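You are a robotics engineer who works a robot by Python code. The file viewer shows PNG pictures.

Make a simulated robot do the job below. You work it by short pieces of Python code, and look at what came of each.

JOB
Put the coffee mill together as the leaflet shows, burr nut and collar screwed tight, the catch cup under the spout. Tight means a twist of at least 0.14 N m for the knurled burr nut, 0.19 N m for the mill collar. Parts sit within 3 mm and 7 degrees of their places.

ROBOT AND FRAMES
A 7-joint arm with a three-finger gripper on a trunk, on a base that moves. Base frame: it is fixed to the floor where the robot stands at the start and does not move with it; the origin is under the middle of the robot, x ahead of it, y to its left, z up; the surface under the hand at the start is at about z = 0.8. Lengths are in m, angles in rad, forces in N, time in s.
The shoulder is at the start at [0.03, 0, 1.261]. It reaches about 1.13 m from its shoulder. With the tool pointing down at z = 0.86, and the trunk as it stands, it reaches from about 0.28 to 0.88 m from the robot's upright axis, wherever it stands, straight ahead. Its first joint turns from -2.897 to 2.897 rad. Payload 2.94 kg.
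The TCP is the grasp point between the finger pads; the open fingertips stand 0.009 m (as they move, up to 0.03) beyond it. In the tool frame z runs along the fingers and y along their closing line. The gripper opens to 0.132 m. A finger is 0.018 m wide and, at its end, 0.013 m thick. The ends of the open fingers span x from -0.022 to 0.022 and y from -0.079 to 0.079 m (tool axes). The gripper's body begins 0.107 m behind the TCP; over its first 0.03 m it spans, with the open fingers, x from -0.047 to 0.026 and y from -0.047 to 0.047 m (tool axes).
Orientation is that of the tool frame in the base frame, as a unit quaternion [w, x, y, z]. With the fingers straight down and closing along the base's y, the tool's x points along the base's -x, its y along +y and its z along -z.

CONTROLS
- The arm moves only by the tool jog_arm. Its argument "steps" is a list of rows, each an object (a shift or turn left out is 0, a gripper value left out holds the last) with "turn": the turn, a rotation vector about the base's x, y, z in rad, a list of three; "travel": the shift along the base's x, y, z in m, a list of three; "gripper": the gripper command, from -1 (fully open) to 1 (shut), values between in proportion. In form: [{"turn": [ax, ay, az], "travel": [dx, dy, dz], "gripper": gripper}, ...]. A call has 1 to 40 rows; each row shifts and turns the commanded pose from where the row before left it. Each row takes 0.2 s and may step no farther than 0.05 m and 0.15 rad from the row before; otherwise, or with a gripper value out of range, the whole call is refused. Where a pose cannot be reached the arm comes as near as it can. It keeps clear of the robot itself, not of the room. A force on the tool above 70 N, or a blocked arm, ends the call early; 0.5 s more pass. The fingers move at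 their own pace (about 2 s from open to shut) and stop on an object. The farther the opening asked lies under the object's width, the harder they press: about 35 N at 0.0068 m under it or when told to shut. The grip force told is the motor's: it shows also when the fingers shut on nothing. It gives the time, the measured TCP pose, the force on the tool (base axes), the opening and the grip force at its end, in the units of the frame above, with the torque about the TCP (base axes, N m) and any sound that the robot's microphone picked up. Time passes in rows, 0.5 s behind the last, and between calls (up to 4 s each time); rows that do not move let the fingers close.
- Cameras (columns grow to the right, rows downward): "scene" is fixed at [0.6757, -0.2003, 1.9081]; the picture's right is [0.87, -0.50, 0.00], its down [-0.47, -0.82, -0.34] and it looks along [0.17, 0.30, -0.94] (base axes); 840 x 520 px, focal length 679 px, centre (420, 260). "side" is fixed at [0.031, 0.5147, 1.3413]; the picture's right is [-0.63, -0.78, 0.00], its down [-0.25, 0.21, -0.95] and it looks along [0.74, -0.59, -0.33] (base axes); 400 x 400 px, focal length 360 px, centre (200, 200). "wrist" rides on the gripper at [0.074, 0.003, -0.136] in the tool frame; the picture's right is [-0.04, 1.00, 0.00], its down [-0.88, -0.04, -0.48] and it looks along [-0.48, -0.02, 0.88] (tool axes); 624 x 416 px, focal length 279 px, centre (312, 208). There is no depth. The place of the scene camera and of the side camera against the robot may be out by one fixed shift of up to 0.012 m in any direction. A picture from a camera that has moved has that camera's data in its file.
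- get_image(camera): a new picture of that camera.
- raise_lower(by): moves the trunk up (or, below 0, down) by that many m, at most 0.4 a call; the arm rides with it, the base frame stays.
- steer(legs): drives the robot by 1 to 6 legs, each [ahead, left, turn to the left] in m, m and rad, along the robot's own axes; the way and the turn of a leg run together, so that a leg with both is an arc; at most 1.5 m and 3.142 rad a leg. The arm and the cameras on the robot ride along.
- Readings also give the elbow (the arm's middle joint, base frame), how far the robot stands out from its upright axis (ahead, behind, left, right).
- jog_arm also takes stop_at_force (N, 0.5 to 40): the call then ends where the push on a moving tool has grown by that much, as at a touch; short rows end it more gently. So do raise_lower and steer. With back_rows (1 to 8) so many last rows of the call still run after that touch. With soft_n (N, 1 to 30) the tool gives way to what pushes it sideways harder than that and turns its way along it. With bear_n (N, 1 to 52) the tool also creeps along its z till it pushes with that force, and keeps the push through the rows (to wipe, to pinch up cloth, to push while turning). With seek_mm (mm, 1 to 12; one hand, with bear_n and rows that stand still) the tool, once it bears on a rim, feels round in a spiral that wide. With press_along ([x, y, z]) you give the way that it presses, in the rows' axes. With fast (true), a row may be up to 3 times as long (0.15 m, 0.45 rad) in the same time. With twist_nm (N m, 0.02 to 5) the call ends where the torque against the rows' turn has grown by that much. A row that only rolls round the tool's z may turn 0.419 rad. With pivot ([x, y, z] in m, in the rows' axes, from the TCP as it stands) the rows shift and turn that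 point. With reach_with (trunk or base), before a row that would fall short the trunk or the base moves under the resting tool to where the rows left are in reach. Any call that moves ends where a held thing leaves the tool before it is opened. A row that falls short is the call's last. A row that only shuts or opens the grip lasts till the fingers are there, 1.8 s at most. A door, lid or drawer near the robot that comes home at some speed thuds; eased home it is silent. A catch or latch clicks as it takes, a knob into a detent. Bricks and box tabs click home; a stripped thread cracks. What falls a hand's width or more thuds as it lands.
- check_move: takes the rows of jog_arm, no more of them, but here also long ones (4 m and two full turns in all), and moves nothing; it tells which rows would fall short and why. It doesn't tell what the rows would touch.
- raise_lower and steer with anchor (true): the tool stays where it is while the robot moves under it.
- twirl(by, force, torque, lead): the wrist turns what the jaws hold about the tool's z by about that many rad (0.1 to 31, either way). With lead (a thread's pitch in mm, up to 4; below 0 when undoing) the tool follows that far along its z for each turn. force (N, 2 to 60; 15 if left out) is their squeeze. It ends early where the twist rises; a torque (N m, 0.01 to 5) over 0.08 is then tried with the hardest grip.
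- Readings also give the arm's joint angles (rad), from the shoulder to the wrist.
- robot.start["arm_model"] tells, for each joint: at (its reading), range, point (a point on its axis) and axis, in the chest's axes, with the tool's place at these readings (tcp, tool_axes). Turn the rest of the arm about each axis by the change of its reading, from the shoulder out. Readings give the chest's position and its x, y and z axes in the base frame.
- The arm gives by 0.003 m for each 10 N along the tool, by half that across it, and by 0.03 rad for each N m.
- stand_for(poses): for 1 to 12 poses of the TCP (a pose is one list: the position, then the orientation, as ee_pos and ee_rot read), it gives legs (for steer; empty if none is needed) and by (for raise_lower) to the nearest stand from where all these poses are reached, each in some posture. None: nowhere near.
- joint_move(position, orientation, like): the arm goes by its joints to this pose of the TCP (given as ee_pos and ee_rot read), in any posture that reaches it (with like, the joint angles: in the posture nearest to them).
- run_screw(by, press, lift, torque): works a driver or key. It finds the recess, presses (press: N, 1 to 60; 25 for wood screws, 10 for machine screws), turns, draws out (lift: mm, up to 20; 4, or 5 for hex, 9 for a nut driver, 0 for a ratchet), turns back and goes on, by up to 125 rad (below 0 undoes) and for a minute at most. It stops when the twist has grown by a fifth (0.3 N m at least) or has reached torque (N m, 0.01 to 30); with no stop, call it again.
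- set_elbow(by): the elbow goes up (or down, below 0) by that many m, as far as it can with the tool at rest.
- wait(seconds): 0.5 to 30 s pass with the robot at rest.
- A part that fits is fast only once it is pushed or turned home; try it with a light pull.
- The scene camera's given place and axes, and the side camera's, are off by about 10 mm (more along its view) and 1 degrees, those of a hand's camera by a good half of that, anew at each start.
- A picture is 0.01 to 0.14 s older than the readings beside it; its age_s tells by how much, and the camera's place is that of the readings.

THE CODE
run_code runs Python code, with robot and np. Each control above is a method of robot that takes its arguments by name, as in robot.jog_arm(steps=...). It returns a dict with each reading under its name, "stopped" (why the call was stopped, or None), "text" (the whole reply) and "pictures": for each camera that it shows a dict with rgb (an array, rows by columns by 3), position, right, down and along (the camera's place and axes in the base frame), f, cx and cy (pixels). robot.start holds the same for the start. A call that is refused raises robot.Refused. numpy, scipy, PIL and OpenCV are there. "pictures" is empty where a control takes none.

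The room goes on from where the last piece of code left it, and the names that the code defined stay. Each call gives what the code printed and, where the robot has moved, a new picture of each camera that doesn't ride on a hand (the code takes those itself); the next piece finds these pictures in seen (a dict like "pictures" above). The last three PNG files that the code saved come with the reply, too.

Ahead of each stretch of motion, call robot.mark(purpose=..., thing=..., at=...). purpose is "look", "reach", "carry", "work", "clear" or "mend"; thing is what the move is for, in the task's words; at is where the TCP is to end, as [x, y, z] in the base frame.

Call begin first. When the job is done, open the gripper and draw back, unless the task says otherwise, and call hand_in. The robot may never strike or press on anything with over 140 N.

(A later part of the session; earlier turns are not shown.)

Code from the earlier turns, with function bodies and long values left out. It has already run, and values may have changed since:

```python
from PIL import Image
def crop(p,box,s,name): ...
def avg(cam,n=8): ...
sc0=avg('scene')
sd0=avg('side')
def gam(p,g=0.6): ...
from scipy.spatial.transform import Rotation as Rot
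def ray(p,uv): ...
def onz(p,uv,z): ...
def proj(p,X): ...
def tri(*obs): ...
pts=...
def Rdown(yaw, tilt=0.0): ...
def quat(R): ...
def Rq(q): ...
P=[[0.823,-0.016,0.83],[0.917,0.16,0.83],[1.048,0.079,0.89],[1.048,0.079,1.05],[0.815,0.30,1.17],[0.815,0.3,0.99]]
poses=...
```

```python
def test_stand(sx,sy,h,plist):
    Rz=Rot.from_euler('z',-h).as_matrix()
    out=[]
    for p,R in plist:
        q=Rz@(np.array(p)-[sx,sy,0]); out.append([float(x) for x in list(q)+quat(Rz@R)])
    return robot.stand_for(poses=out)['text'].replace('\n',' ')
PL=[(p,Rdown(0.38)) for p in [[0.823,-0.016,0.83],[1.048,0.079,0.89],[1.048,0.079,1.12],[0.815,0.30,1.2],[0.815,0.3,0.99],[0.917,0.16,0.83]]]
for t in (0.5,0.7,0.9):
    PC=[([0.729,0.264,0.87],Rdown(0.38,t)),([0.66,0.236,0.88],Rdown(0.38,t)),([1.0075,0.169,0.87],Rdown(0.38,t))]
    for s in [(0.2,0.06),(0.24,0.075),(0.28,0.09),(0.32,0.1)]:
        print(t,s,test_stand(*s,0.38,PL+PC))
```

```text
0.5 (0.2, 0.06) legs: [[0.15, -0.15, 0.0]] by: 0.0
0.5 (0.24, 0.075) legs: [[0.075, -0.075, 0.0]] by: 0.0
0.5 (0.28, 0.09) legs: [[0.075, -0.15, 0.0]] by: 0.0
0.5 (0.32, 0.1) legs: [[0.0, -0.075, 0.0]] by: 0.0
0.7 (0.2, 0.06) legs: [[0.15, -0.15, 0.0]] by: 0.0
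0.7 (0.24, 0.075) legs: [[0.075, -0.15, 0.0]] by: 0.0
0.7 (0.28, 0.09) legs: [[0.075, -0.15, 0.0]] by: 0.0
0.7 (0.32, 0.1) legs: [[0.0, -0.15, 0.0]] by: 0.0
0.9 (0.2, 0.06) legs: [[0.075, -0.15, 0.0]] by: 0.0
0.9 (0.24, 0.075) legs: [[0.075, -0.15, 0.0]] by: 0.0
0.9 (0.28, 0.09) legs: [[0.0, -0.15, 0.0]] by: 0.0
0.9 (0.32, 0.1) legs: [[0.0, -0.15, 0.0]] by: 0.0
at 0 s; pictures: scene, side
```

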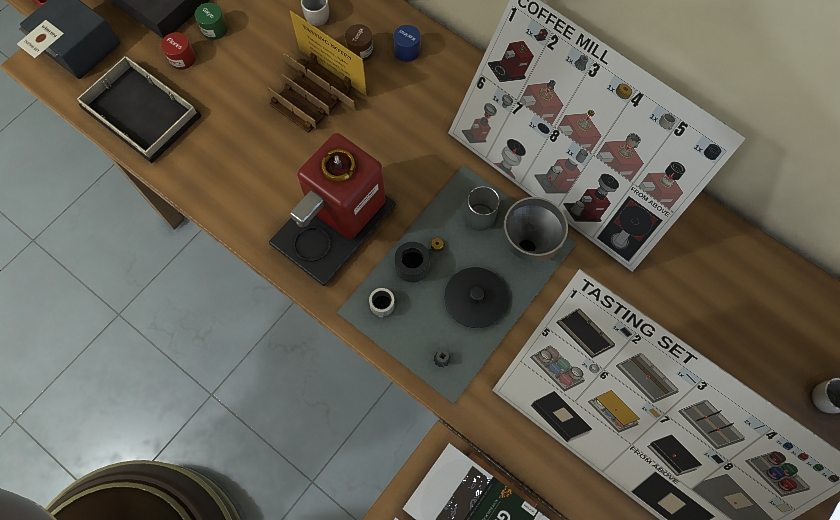

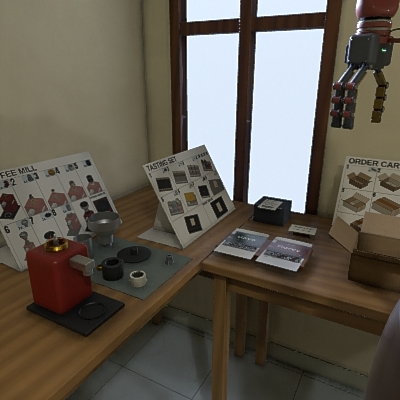

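```python
from scipy.optimize import least_squares
AM=robot.start['arm_model']
def fk(q):
    T=np.eye(4); pts=[]
    for i in range(7):
        a=np.array(AM['axis'][i]);a/=np.linalg.norm(a);p=np.array(AM['point'][i])
        pts.append(T[:3,:3]@p+T[:3,3])
        R=Rot.from_rotvec(a*(q[i]-AM['at'][i])).as_matrix();M=np.eye(4);M[:3,:3]=R;M[:3,3]=p-R@p;T=T@M
    return T[:3,:3]@AM['tcp']+T[:3,3],T[:3,:3]@np.array(AM['tool_axes']).T,pts
lo,hi=np.array(AM['range']).T
def ik(p,R,stand,zc=1.2607,q0=None):
    Rz=Rot.from_euler('z',-stand[2]).as_matrix(); pc=Rz@(np.array(p)-[stand[0],stand[1],zc]);Rc=Rz@R
    q0=np.array(AM['at']) if q0 is None else np.array(q0)
    def f(q):
        a,b,_=fk(q);return np.r_[(a-pc)*10,Rot.from_matrix(b@Rc.T).as_rotvec(),0.003*(q-q0)]
    r=least_squares(f,np.clip(q0,lo+1e-3,hi-1e-3),bounds=(lo,hi));return r.x,np.linalg.norm(r.fun[:6])
PC=[([0.729,0.264,0.87],Rdown(0.38,.7)),([0.66,0.236,0.88],Rdown(0.38,.7)),([1.0075,0.169,0.87],Rdown(0.38,.7))]
for s in [(0.28,0.07),(0.32,0.08)]:
  for p,R in PL+PC:
    q,e=ik(p,R,(*s,0.38))
    print(s,p,np.round(q,2),round(e,3),test_stand(*s,0.38,[(p,R)]))
```

```text
(0.28, 0.07) [0.823, -0.016, 0.83] [ 0.56  0.62  0.64  1.56 -0.    0.33 -0.56] 0.0 legs: [] by: 0.0
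(0.28, 0.07) [1.048, 0.079, 0.89] [ 0.38  1.01  0.26  1.06 -0.    0.82 -0.38] 0.0 legs: [[0.075, 0.0, 0.0]] by: 0.0
(0.28, 0.07) [1.048, 0.079, 1.12] [ 0.38  0.75  0.18  1.1  -0.    1.12 -0.38] 0.0 legs: [[0.075, 0.0, 0.0]] by: 0.0
(0.28, 0.07) [0.815, 0.3, 1.2] [-0.03  0.19  0.32  1.63  0.    1.    0.03] 0.0 legs: [] by: 0.0
(0.28, 0.07) [0.815, 0.3, 0.99] [-0.03  0.4   0.51  1.64  0.    0.6   0.02] 0.0 legs: [] by: 0.0
(0.28, 0.07) [0.917, 0.16, 0.83] [ 0.25  0.8   0.49  1.36 -0.    0.49 -0.25] 0.0 legs: [] by: 0.0
(0.28, 0.07) [0.729, 0.264, 0.87] [-0.04  0.13  1.24  1.79  0.04 -0.72  0.  ] 0.0 legs: [] by: 0.0
(0.28, 0.07) [0.66, 0.236, 0.88] [-0.06 -0.07  1.4   1.91  0.05 -0.79  0.01] 0.0 legs: [] by: 0.0
(0.28, 0.07) [1.0075, 0.169, 0.87] [ 0.34  0.76  0.49  1.59 -0.55 -0.42  0.25] 0.0 legs: [] by: 0.0
(0.32, 0.08) [0.823, -0.016, 0.83] [ 0.6   0.55  0.7   1.63 -0.    0.27 -0.6 ] 0.0 legs: [] by: 0.0
(0.32, 0.08) [1.048, 0.079, 0.89] [ 0.4   0.89  0.34  1.19 -0.    0.73 -0.4 ] 0.0 legs: [[0.0, -0.075, 0.0]] by: 0.0
(0.32, 0.08) [1.048, 0.079, 1.12] [ 0.4   0.62  0.24  1.24 -0.    1.05 -0.4 ] 0.0 legs: [[0.075, 0.0, 0.0]] by: 0.0
(0.32, 0.08) [0.815, 0.3, 1.2] [-0.04  0.09  0.35  1.74  0.    0.96  0.04] 0.0 legs: [] by: 0.0
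(0.32, 0.08) [0.815, 0.3, 0.99] [-0.04  0.31  0.55  1.73  0.    0.55  0.04] 0.0 legs: [] by: 0.0
(0.32, 0.08) [0.917, 0.16, 0.83] [ 0.26  0.71  0.56  1.45 -0.    0.42 -0.26] 0.0 legs: [] by: 0.0
(0.32, 0.08) [0.729, 0.264, 0.87] [-0.07  0.04  1.34  1.84  0.07 -0.76  0.01] 0.0 legs: [] by: 0.0
(0.32, 0.08) [0.66, 0.236, 0.88] [-0.1  -0.19  1.5   1.96  0.09 -0.82  0.02] 0.0 legs: [[0.0, -0.075, 0.0]] by: 0.0
(0.32, 0.08) [1.0075, 0.169, 0.87] [ 0.35  0.67  0.59  1.64 -0.5  -0.48  0.18] 0.0 legs: [] by: 0.0
at 0 s; pictures: scene, side
```

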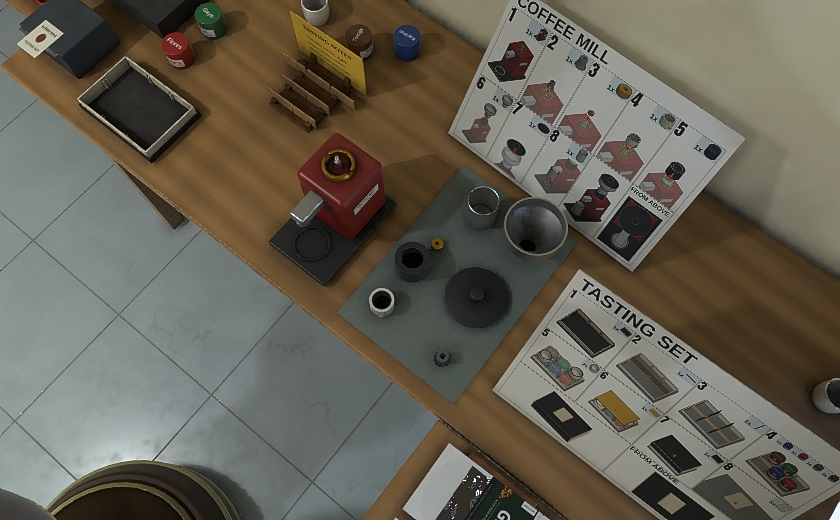

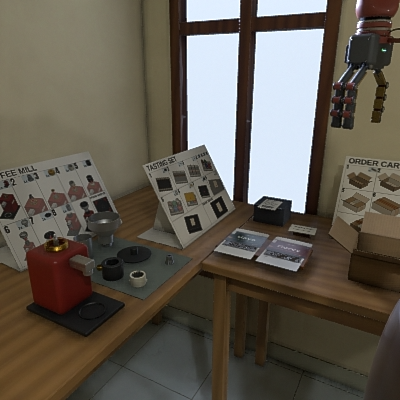

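```python
th=0.386; V=np.array([[np.sin(th)/th,-(1-np.cos(th))/th],[(1-np.cos(th))/th,np.sin(th)/th]])
al=np.linalg.solve(V,[0.298,0.083]); print(al)
robot.mark(purpose='reach',thing='cone burr',at=[0.79,0.0,1.247])
r=robot.steer(legs=[[float(al[0]),float(al[1]),th]]); print(r['text'])
last=r
W=[]
def wrist(n=4,tag=''):
    p=avg('wrist',n); p['ee']=np.array(last['ee_pos']); p['R']=Rq(last['ee_rot']); p['tag']=tag; p['width']=last['gripper_width']; W.append(p); return p
w=wrist(tag='high')
crop(w,(0,0,624,416),2,'a.png')
print({k:v for k,v in w.items() if k not in('rgb','f32')})
```

```text
[0.3103 0.0245]
time_s: 3.4
ee_pos: [0.7822, -0.0023, 1.2484]
ee_rot: [-0.002, -0.19, 0.982, 0.0]
ft_force: [0.4, 0.5, 0.0]
torque: [-0.01, 0.01, 0.0]
gripper_width: 0.132
grasp_force: 0.0
joint angles: [0.588, -0.04, 0.314, 1.819, 0.0, 1.049, -0.59]
elbow: [0.4066, 0.0728, 1.6899]
trunk travel left (down, up): [-0.325, 0.215]
robot x, y, heading: [0.2901, 0.0816, 0.383]
stands out: [0.489, 0.294, 0.273, 0.35]
chest position: [0.2948, 0.0823, 1.2612]
chest axes: [[0.9274, 0.374, -0.0034], [-0.374, 0.9274, 0.0007], [0.0034, 0.0006, 1.0]]
{'position': array([ 0.7131, -0.0262,  1.3839]), 'right': array([-0.3349,  0.9422,  0.0009]), 'down': array([0.8307, 0.2949, 0.4721]), 'along': array([ 0.4445,  0.159 , -0.8816]), 'f': 279.1, 'cx': 312.0, 'cy': 208.0, 'age_s': 0.026, 'ee': array([ 0.7822, -0.0023,  1.2484]), 'R': array([[-0.9278, -0.373 , -0.0039],
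       [-0.373 ,  0.9278, -0.0008],
       [ 0.0039,  0.0008, -1.    ]]), 'tag': 'high', 'width': 0.132}
at 3 s; pictures: scene, side, a.png
```

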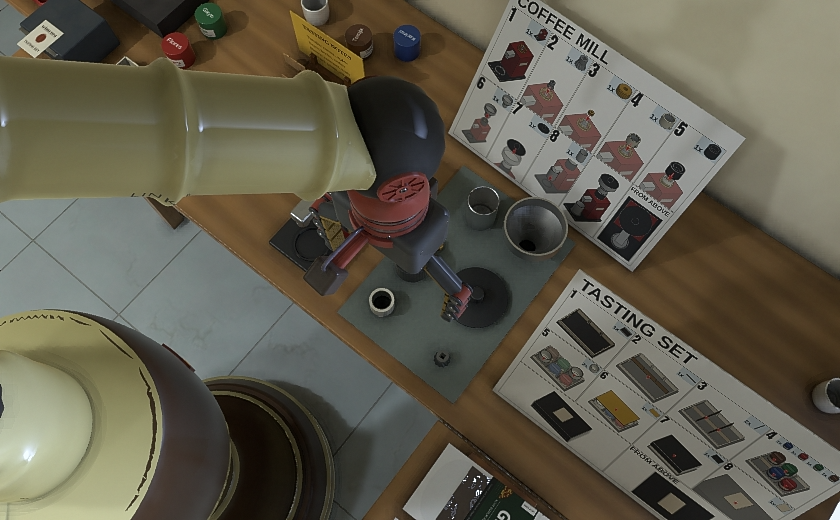

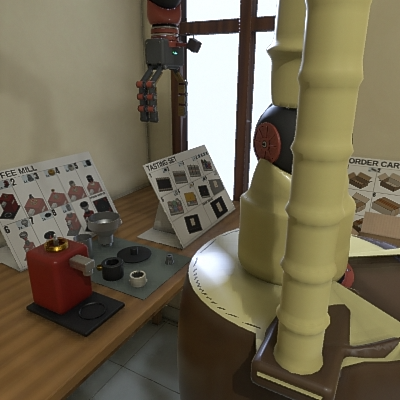

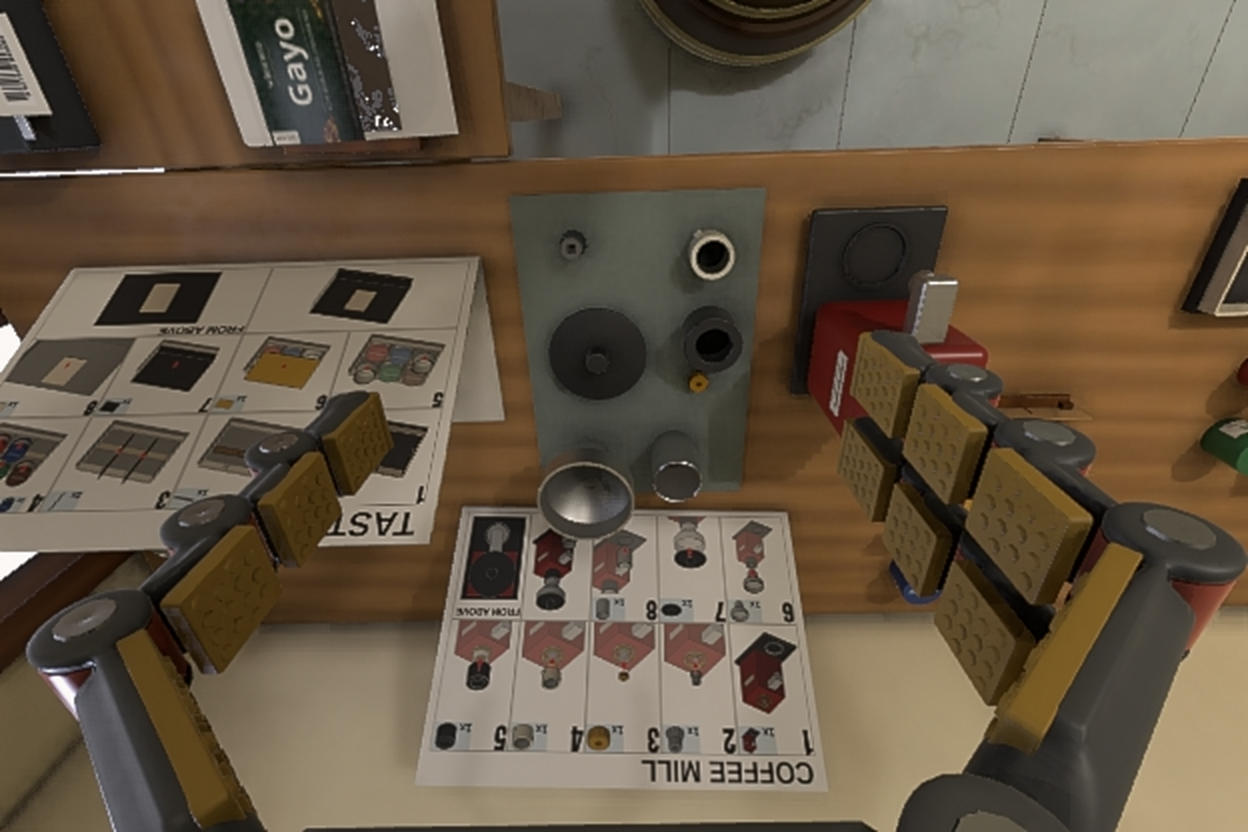

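```python
crop(gam(w,.8),(250,85,400,275),7,'a.png')
w0=robot.start['pictures']['wrist']
print(w0['position'],w0['right'],w0['down'],w0['along'])
print(repr(w['right'][0]))
def pose_of(r): return np.array(r['ee_pos'],float),Rq(r['ee_rot'])
def gcmd(width): return float(np.clip(1-2*width/0.132,-1,1))
def path_rows(p0,R0,wps,vmax=0.04,wmax=0.12,grip=None,smooth=True,nmin=1):
    """wps: list of (pos,R or None); corners are rounded; eased in and out"""
    P=[np.array(p0)]+[np.array(x[0],float) for x in wps]
    Rs=[R0]
    for x in wps: Rs.append(Rs[-1] if x[1] is None else x[1])
    rv=[np.zeros(3)]
    seg=[Rot.from_matrix(Rs[i+1]@Rs[i].T).as_rotvec() for i in range(len(wps))]
    L=[max(np.linalg.norm(P[i+1]-P[i])/vmax,np.linalg.norm(seg[i])/wmax,1e-6) for i in range(len(wps))]
    cum=np.r_[0,np.cumsum(L)]
    tot=cum[-1]
    n=max(nmin,int(np.ceil(tot))+(2 if smooth and tot>1.5 else 0))
    v=np.ones(n)
    if smooth and n>=4: v[0]=v[-1]=0.35; v[1]=v[-2]=0.75
    s=np.r_[0,np.cumsum(v)]/v.sum()*tot
    def at(t):
        t=np.clip(t,0,tot);i=min(np.searchsorted(cum,t,side='right')-1,len(L)-1);u=(t-cum[i])/L[i]
        return P[i]+u*(P[i+1]-P[i]),Rot.from_rotvec(u*seg[i]).as_matrix()@Rs[i]
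    poses=[]
    for k,t in enumerate(s):
        p,R=at(t)
        if 0<k<n and len(wps)>1:
            h=min(0.8,t,tot-t); p=np.mean([at(t+d)[0] for d in np.linspace(-h,h,7)],0)
        poses.append((p,R))
    rows=[]
    for k in range(n):
        row={'travel':[float(x) for x in poses[k+1][0]-poses[k][0]],'turn':[float(x) for x in Rot.from_matrix(poses[k+1][1]@poses[k][1].T).as_rotvec()]}
        if grip is not None and k==0: row['gripper']=grip
        rows.append(row)
    return rows
def show(r):
    print('t',r['time_s'],'stop:',r['stopped'],'pos',r['ee_pos'],'rot',r['ee_rot'],'F',r['ft_force'],'T',r['torque'],'w',r['gripper_width'],'gf',r['grasp_force'])
    known=('time_s','ee_pos','ee_rot','ft_force','torque','gripper_width','grasp_force','elbow','trunk travel','robot x','stands out','chest')
    for l in r['text'].split('\n'):
        if not l.startswith(known): print('   ',l)
def jog(rows,**kw):
    global last
    last=robot.jog_arm(steps=rows,**kw); show(last); return last
def go(wps,grip=None,vmax=0.04,wmax=0.12,extra=0,smooth=True,nmin=1,**kw):
    p0,R0=pose_of(last)
    rows=path_rows(p0,R0,wps,vmax,wmax,grip,smooth,nmin)+[{} for i in range(extra)]
    return jog(rows,**kw)
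print(tri((w,(285.7,123.3)),(w0,(403.0,264.5))))
print(onz(w,(285.7,123.3),0.83), onz(w,(285.7,123.3),0.84))
```

```text
[ 0.3511 -0.2581  1.3844] [0.044  0.9991 0.0004] [ 0.8792 -0.0389  0.4748] [ 0.4744 -0.0206 -0.88  ]
np.float64(-0.3349)
(array([ 0.8397, -0.0384,  0.8088]), [array([-0.8,  0.2]), array([ 0.6, -0.3])])
[ 0.8341 -0.0366  0.83  ] [ 0.8319 -0.0364  0.84  ]
at 3 s; pictures: a.png
```

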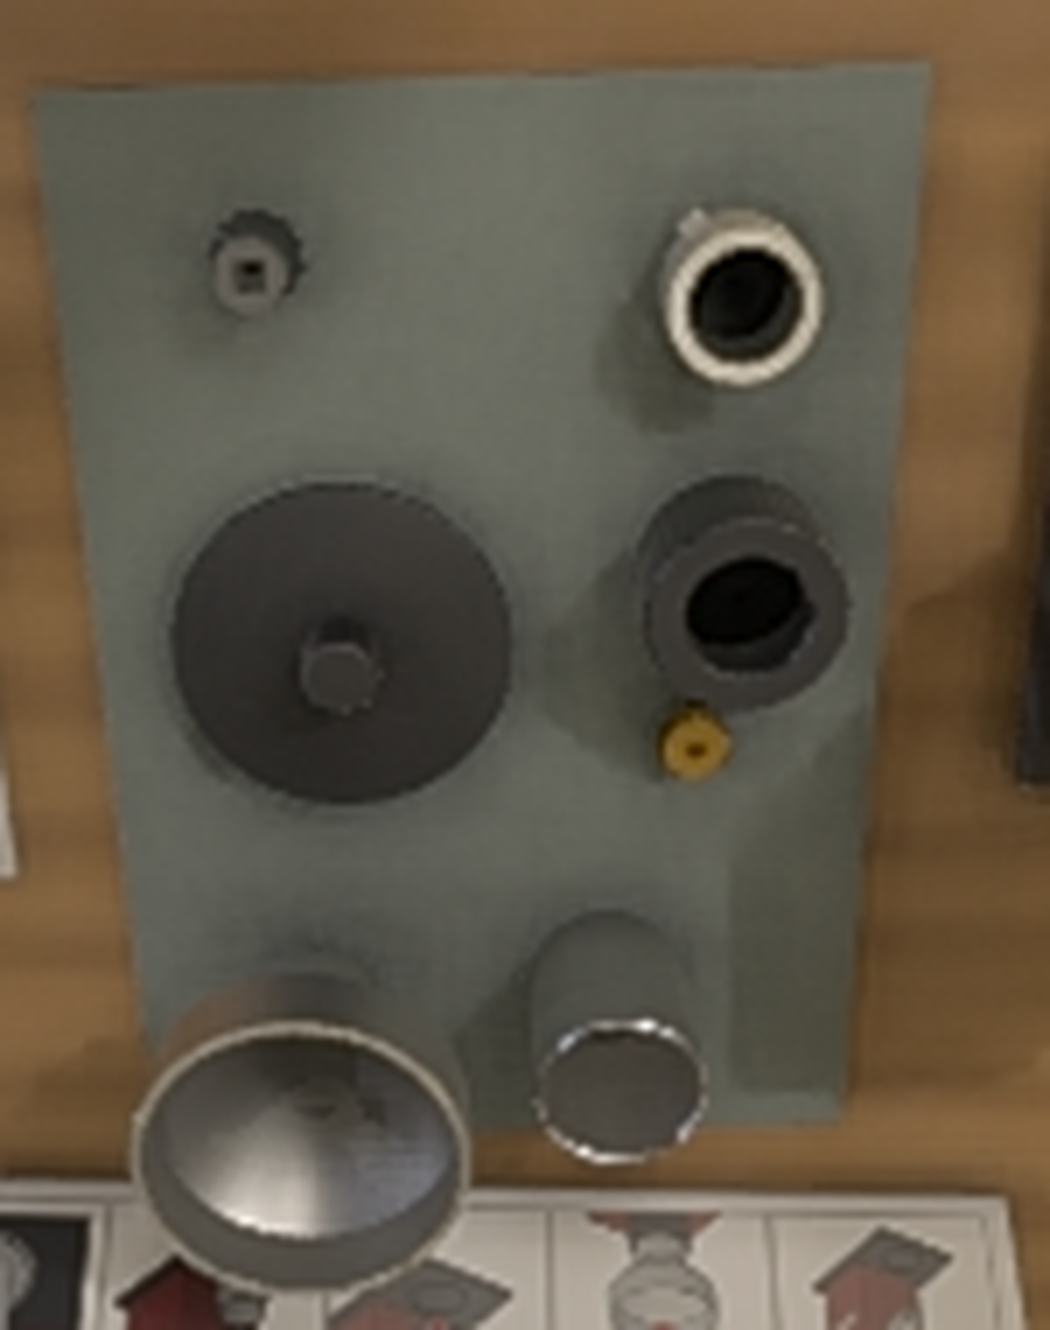

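```python
robot.mark(purpose='reach',thing='cone burr',at=[0.83,-0.033,0.85])
go([([0.822,-0.027,1.03],Rdown(0.38))],grip=gcmd(0.05),vmax=0.035)
w=wrist(tag='cone_mid'); crop(w,(0,0,624,416),2,'a.png')
```

```text
t 6.3 stop: None pos [0.8221, -0.0263, 1.0293] rot [0.0, -0.189, 0.982, 0.0] F [-0.3, 0.0, 0.2] T [-0.01, -0.02, 0.0] w 0.0503 gf 0.0
    joint angles: [0.62, 0.243, 0.515, 1.761, 0.005, 0.618, -0.621]
    joints allow a turn about the tool's z of: [3.491, -2.269]
at 6 s; pictures: scene, side, a.png
```

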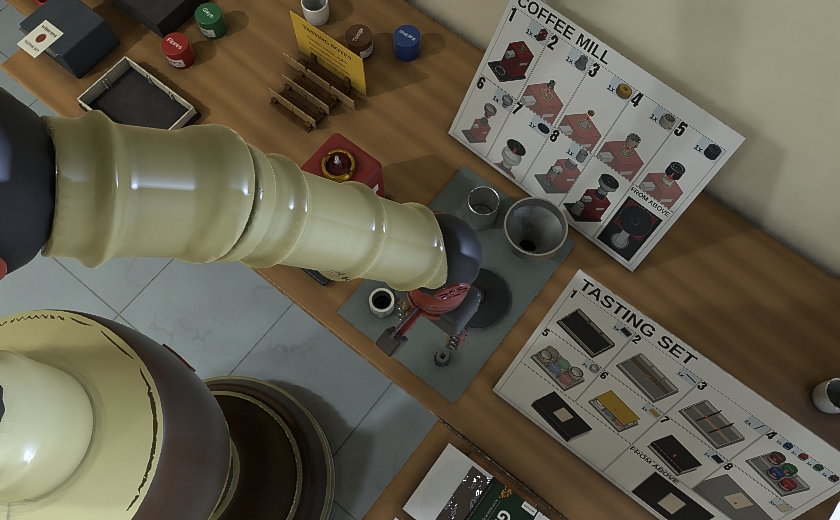

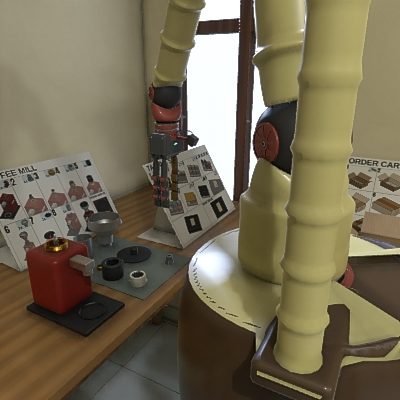

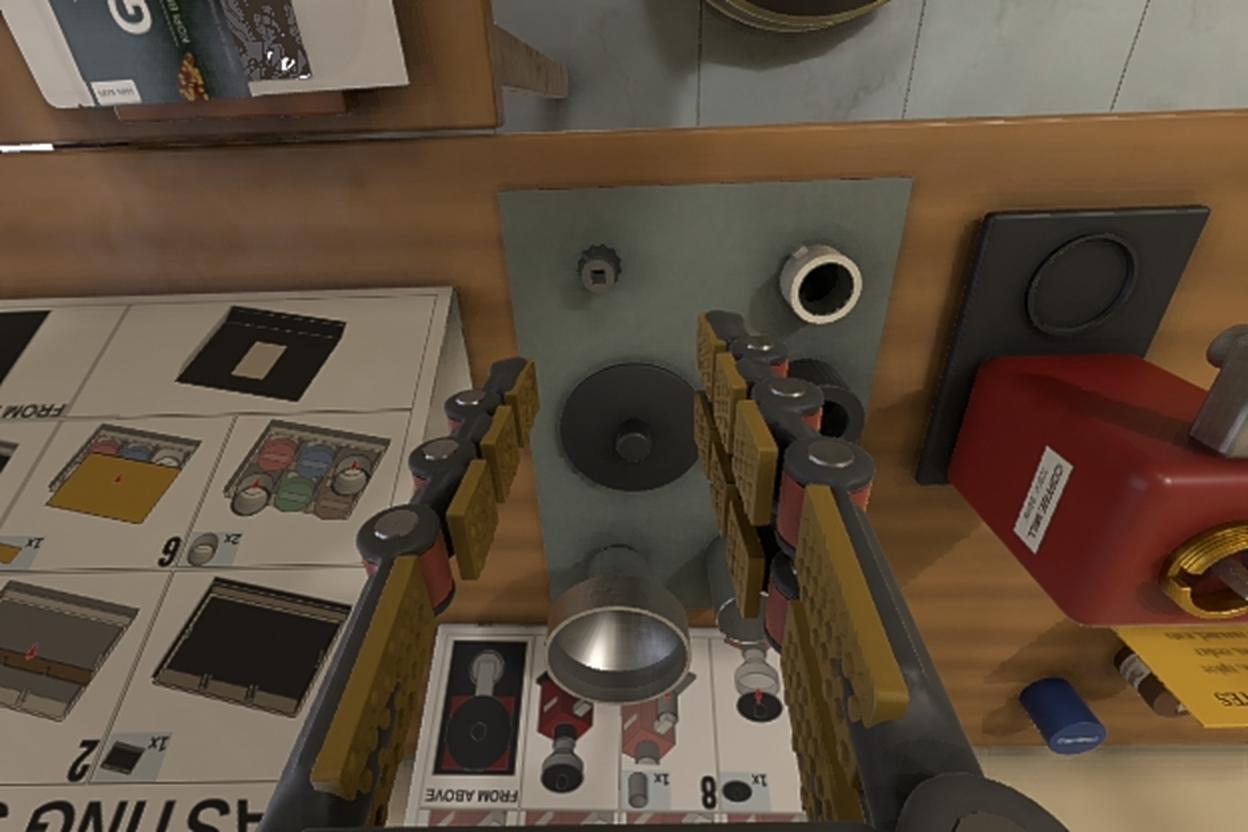

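```python
from PIL import ImageDraw
def zoom(p,box,s,name,g=0.7,marks=(),lines=(),grid=10):
    a=gam(p,g)
    im=Image.fromarray(a).crop(box); im=im.resize((int(im.width*s),int(im.height*s)),Image.BICUBIC)
    d=ImageDraw.Draw(im)
    T=lambda u,v:((u-box[0])*s,(v-box[1])*s)
    if grid:
        for u in range(-(-box[0]//grid)*grid,box[2],grid):
            x=(u-box[0])*s; d.line([(x,0),(x,8)],fill=(255,255,0)); d.text((x+2,8),str(u),fill=(255,255,0))
        for v in range(-(-box[1]//grid)*grid,box[3],grid):
            y=(v-box[1])*s; d.line([(0,y),(8,y)],fill=(255,255,0)); d.text((10,y-4),str(v),fill=(255,255,0))
    for u,v in marks:
        x,y=T(u,v); d.line([(x-5,y),(x+5,y)],fill=(255,0,0)); d.line([(x,y-5),(x,y+5)],fill=(255,0,0))
    cols=[(0,255,0),(255,0,255),(0,255,255),(255,128,0),(255,0,0)]
    for i,L in enumerate(lines):
        for u,v in L:
            x,y=T(u,v); d.ellipse([x-1,y-1,x+1,y+1],fill=cols[i%5])
    if name: im.save(name)
    return im
zoom(W[1],(210,110,410,320),6,'a.png')
zoom(W[0],(410,155,560,365),6,'b.png')
zoom(W[0],(70,185,210,345),7,'c.png')
```

```text
at 6 s; pictures: a.png, b.png, c.png
```

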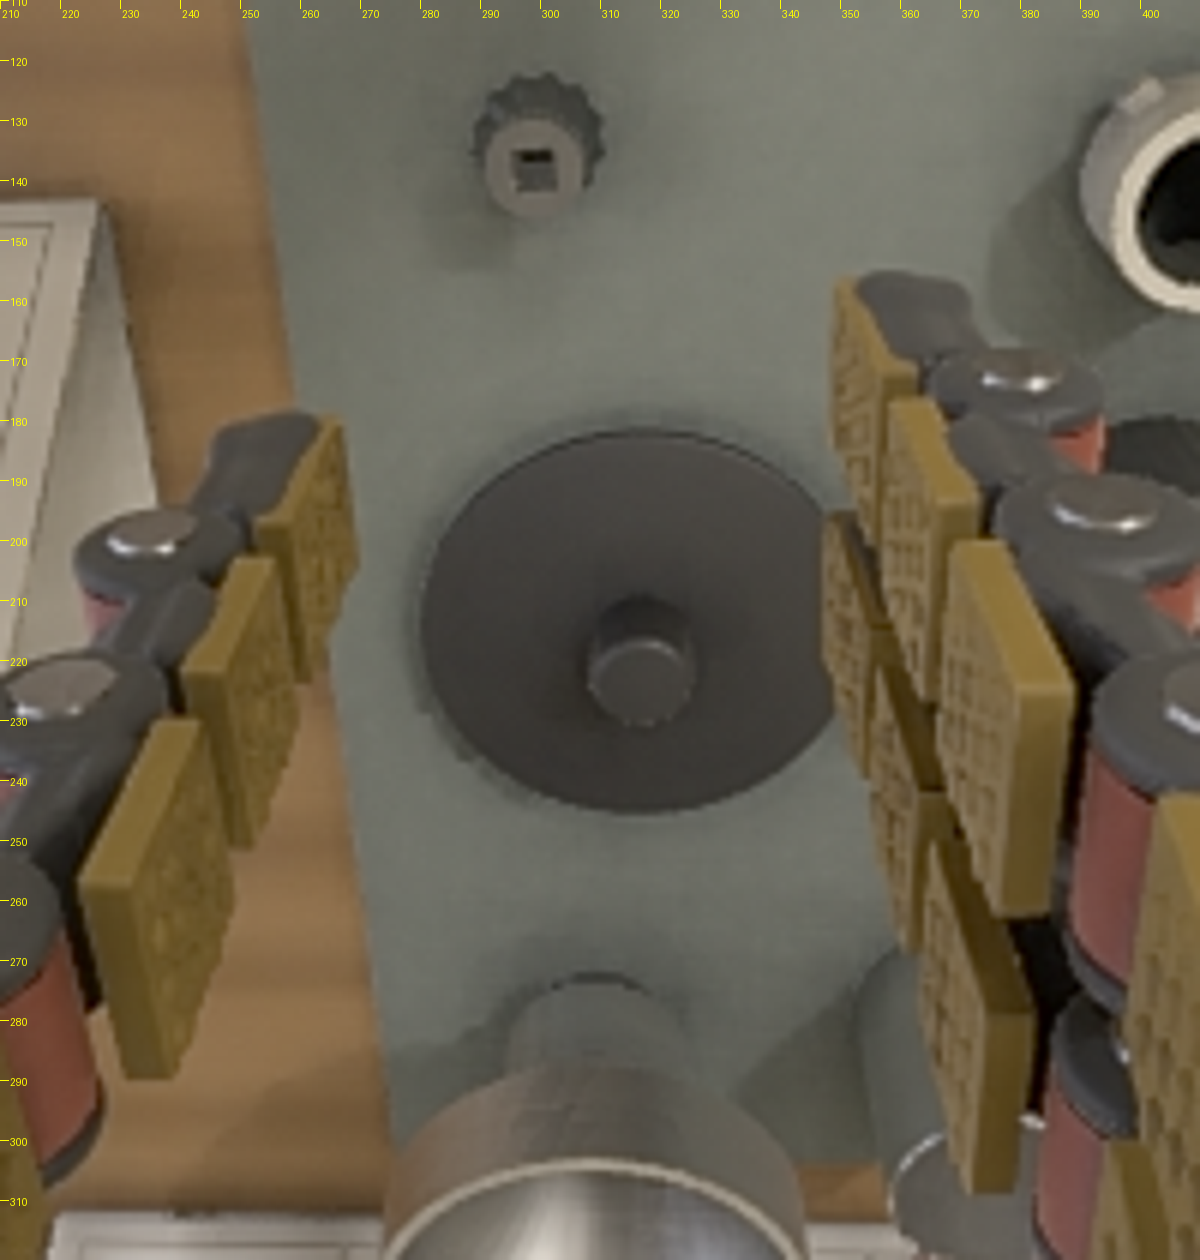

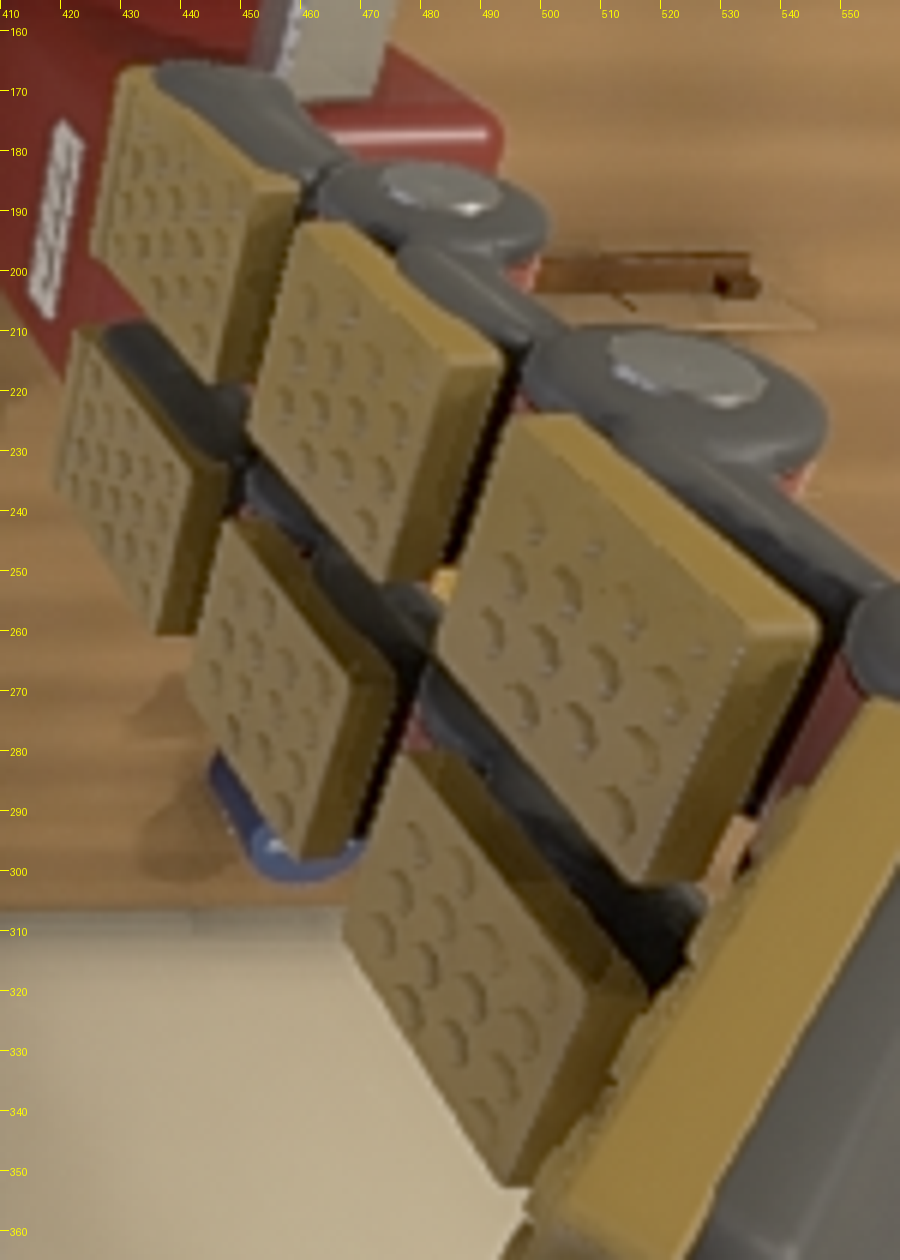

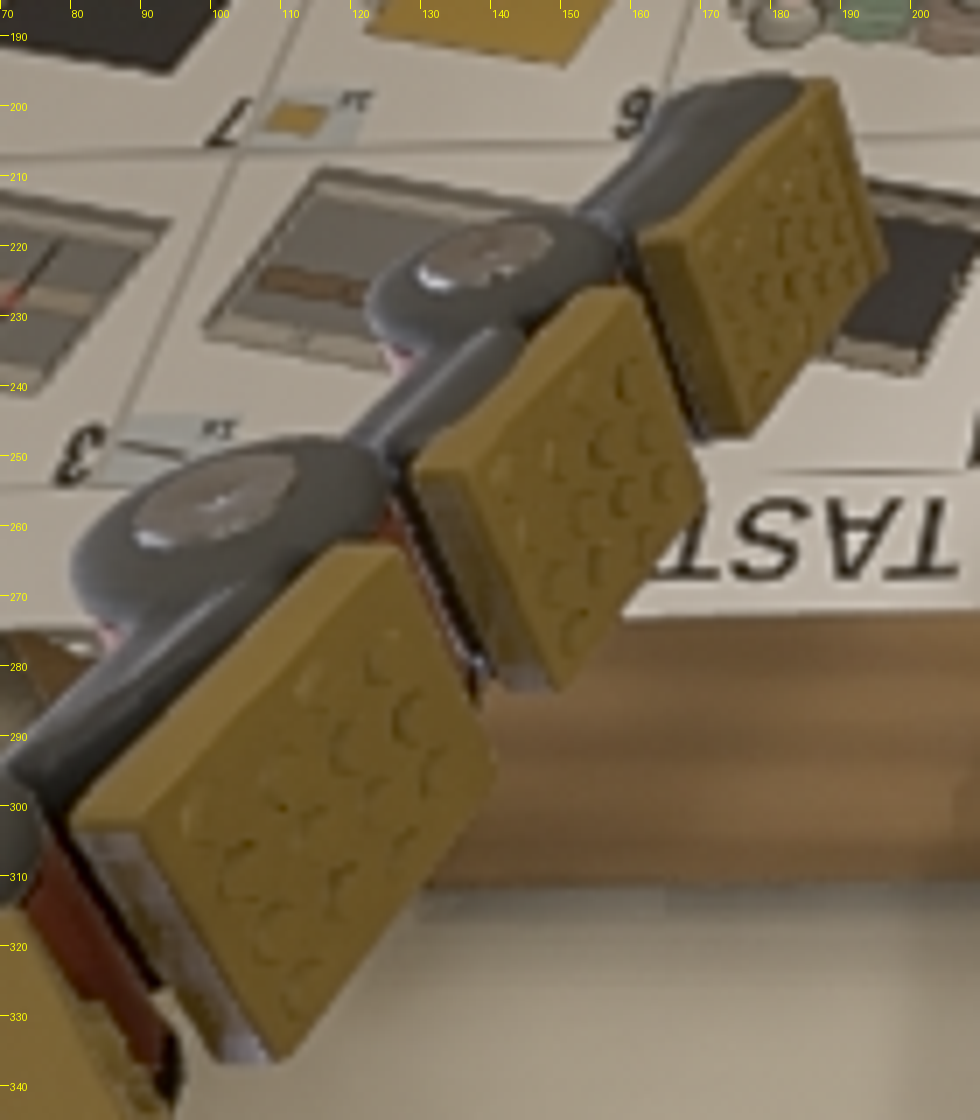

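```python
def cv(lst,o,s): return [None if x is None else (o[0]+x[0]/s,o[1]+x[1]/s) for x in lst]
padobs=[] # (view, finger, pad, corner, uv)
def addpad(view,f,pads,o,s):
    for k,l in enumerate(pads):
        for c,uv in enumerate(cv(l,o,s)):
            if uv: padobs.append((view,f,k,c,np.array(uv)))
addpad(0,'A',[[(120,68),(90,250),(255,192),(215,390)],[(298,226),(247,420),(450,365),(380,590)],[(515,418),(432,650),(750,628),(635,893)]],(410,155),6)
addpad(0,'B',[[(78,330),(52,480),(195,465),(158,634)],[(228,520),(185,685),(352,682),(298,860)],[(402,755),(342,932),(585,992),(503,1187)]],(410,155),6)
addpad(0,'T',[[(835,80),(889,265),(675,240),(748,437)],[(632,288),(708,490),(460,473),(555,692)],[(395,547),(497,770),(142,828),(280,1062)]],(70,185),7)
addpad(1,'A',[[(836,280),(831,440),(885,375),(875,545)],[(893,400),(882,575),(950,503),(930,705)],[(952,542),(935,745),(1018,688),(1000,917)]],(210,110),6)
addpad(1,'B',[[(826,513),(821,655),None,(866,775)],[None,None,(920,797),(905,950)],[(932,845),(918,1005),(990,1013),(972,1192)]],(210,110),6)
addpad(1,'T',[[(343,420),(360,568),(283,522),(308,683)],[(272,560),(301,715),(212,672),(250,850)],[(196,722),(236,890),(108,885),(172,1078)]],(210,110),6)
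# nominal camera in tool frame
def camR(p): 
    M=np.stack([p['right'],p['down'],p['along']],1);U,_,Vt=np.linalg.svd(M);return U@Vt
for p in (W[0],W[1]):
    print(p['R'].T@(p['position']-p['ee']), (p['R'].T@camR(p)).T.ravel())
Rc0=Rot.from_matrix([p['R'].T@camR(p) for p in W]).mean().as_matrix(); tc0=np.mean([p['R'].T@(p['position']-p['ee']) for p in W],0)
def padres(cal,x):
    Rc=Rot.from_rotvec(cal[:3]).as_matrix()@Rc0; tc=tc0+cal[3:6]
    a,c,ext1,dy=x[0:4]; zs=np.r_[0,x[4:9]]; tilt=x[9]
    out=[]
    for view,f,k,cn,uv in padobs:
        wd=W[view]['width']; zt=0.009 if view==0 else ext1
        zz=zs[2*k+cn//2]
        X=np.array([{'A':c,'B':-c,'T':0}[f]+(a if cn%2==0 else -a),(wd/2+dy+tilt*zz)*(-1 if f=='T' else 1),zt-zz])
        Y=Rc.T@(X-tc); out+=list(np.array([312,208])+279.1*Y[:2]/Y[2]-uv)
    return np.array(out)
x0=np.r_[np.zeros(6),0.009,0.013,0.03,0,0.022,0.028,0.05,0.056,0.078,0]
r=least_squares(lambda x:np.r_[padres(x[:6],x[6:]),(x[7]-0.013)*2000,x[9]*1000,x[3:6]*100],x0)
print(r.x, np.sqrt(np.mean(r.fun**2))); xpad=r.x.copy()
print(np.sqrt(np.diag(np.linalg.inv(r.jac.T@r.jac)))*0.4)
```

```text
[ 0.0736  0.0037 -0.1352] [-0.0406  0.9992 -0.0003 -0.8789 -0.0359 -0.4756 -0.4752 -0.019   0.8797]
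[ 0.075   0.0031 -0.137 ] [-0.043   0.9991 -0.0018 -0.8771 -0.0386 -0.4788 -0.4784 -0.019   0.8779]
[ 0.01   -0.013  -0.0034  0.0033  0.0035  0.0045  0.0087  0.013   0.0302  0.0008  0.0248  0.0309  0.0506  0.0569  0.0763  0.0367] 0.6132422308104717
[0.0009 0.0018 0.0008 0.0002 0.0002 0.0004 0.     0.     0.0001 0.0001 0.0002 0.0002 0.0002 0.0002 0.0003 0.0016]
at 6 s; pictures: none, as the robot has not moved
```

```python
import cv2
from scipy.ndimage import map_coordinates, gaussian_filter, gaussian_filter1d
tc0=np.array([0.0742,0.0032,-0.1363])
def toolpose(p):
    R=camR(p)@Rc0.T; return np.array(p['position'])-R@tc0,R
def corr(p,cal,dp=None):
    t,R=toolpose(p)
    if dp is not None: R=Rot.from_rotvec(dp[:3]).as_matrix()@R; t=t+dp[3:6]
    Rc=R@Rot.from_rotvec(cal[:3]).as_matrix()@Rc0
    q=dict(p); q['position']=t+R@(tc0+cal[3:6]); q['right'],q['down'],q['along']=Rc.T; q['tp']=t;q['tR']=R; return q
CAL=xpad[:6].copy()
def gray(p): return cv2.cvtColor(gam(p,.8),cv2.COLOR_RGB2GRAY)
def match(pa,pb,s=2):
    sift=cv2.SIFT_create(contrastThreshold=0.02)
    ka,da=sift.detectAndCompute(cv2.resize(gray(pa),None,fx=s,fy=s,interpolation=cv2.INTER_CUBIC),None)
    kb,db=sift.detectAndCompute(cv2.resize(gray(pb),None,fx=s,fy=s,interpolation=cv2.INTER_CUBIC),None)
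    m=cv2.BFMatcher().knnMatch(da,db,k=2)
    g=[(np.array(ka[a.queryIdx].pt)+.25)/s for a,b in m if a.distance<0.75*b.distance]
    h=[(np.array(kb[a.trainIdx].pt)+.25)/s for a,b in m if a.distance<0.75*b.distance]
    return np.array(g),np.array(h)
g,h=match(W[0],W[1]);print(len(g))
for cal in (np.zeros(6),CAL):
    a,b=corr(W[0],cal),corr(W[1],cal)
    e=[];Xs=[]
    for u,v in zip(g,h):
        X,rs=tri((a,u),(b,v)); e.append(np.linalg.norm(rs));Xs.append(X)
    e=np.array(e);print(np.percentile(e,[25,50,75]))
    for n,u,v in [('cone',(285.7,124.0),(299.2,138.2)),('ring',(356.2,128.3),(412.2,143.8)),('knob',(298.7,181.2),(316.9,223.3)),('matFR',(254.8,98.2),(249.3,95.7)),('matFL',(383.1,93.8),(456.2,88.6))]:
        print(n,tri((a,u),(b,v)))
print([toolpose(p)[0] for p in W],[p['ee'] for p in W])
for i in range(2): print(robot.get_image(camera='wrist')['pictures']['wrist']['position'])
```

```text
352
[  0.7211   3.9547 137.1462]
cone (array([ 0.8321, -0.0366,  0.8507]), [array([-0.6,  0.5]), array([ 0.9, -0.8])])
ring (array([0.7986, 0.0962, 0.829 ]), [array([-0.2,  0.6]), array([ 0.4, -1. ])])
knob (array([0.9358, 0.0225, 0.8443]), [array([-0.7,  0.3]), array([ 1.1, -0.4])])
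matFR (array([ 0.8047, -0.0991,  0.864 ]), [array([0. , 0.5]), array([-0. , -0.9])])
matFL (array([0.7249, 0.1258, 0.7993]), [array([-0. ,  0.8]), array([ 0.2, -1.2])])
[  0.415    4.3    141.8634]
cone (array([ 0.8383, -0.036 ,  0.8323]), [array([ 0.1, -0.1]), array([-0.2,  0.2])])
ring (array([0.8001, 0.0951, 0.8292]), [array([ 0.1, -0.3]), array([-0.2,  0.4])])
knob (array([0.9435, 0.025 , 0.8321]), [array([-0.,  0.]), array([ 0.1, -0. ])])
matFR (array([ 0.8271, -0.1146,  0.7574]), [array([-0. , -0.4]), array([0. , 0.6])])
matFL (array([0.7275, 0.1227, 0.8019]), [array([ 0. , -0.1]), array([-0. ,  0.1])])
[array([ 0.7824, -0.0017,  1.2472]), array([ 0.8216, -0.0266,  1.0301])] [array([ 0.7822, -0.0023,  1.2484]), array([ 0.8221, -0.0263,  1.0293])]
[ 0.7513 -0.0513  1.1663]
[ 0.7513 -0.0513  1.1663]
at 6 s; pictures: none, as the robot has not moved
```

```python
go([([0.838,-0.036,0.885],Rdown(0.38))],vmax=0.035)
w=wrist(tag='cone_near'); crop(w,(0,0,624,416),2,'a.png')
zoom(w,(260,120,370,230),10,'b.png')
print(toolpose(w)[0])
```

```text
t 8.2 stop: None pos [0.8375, -0.0365, 0.8853] rot [0.0, -0.189, 0.982, 0.001] F [0.2, -0.5, 1.0] T [-0.01, 0.01, 0.03] w 0.0503 gf 0.1
    joint angles: [0.63, 0.499, 0.614, 1.618, 0.007, 0.405, -0.635]
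    joints allow a turn about the tool's z of: [3.491, -2.269]
[ 0.8364 -0.0364  0.8845]
at 8 s; pictures: scene, side, a.png, b.png
```

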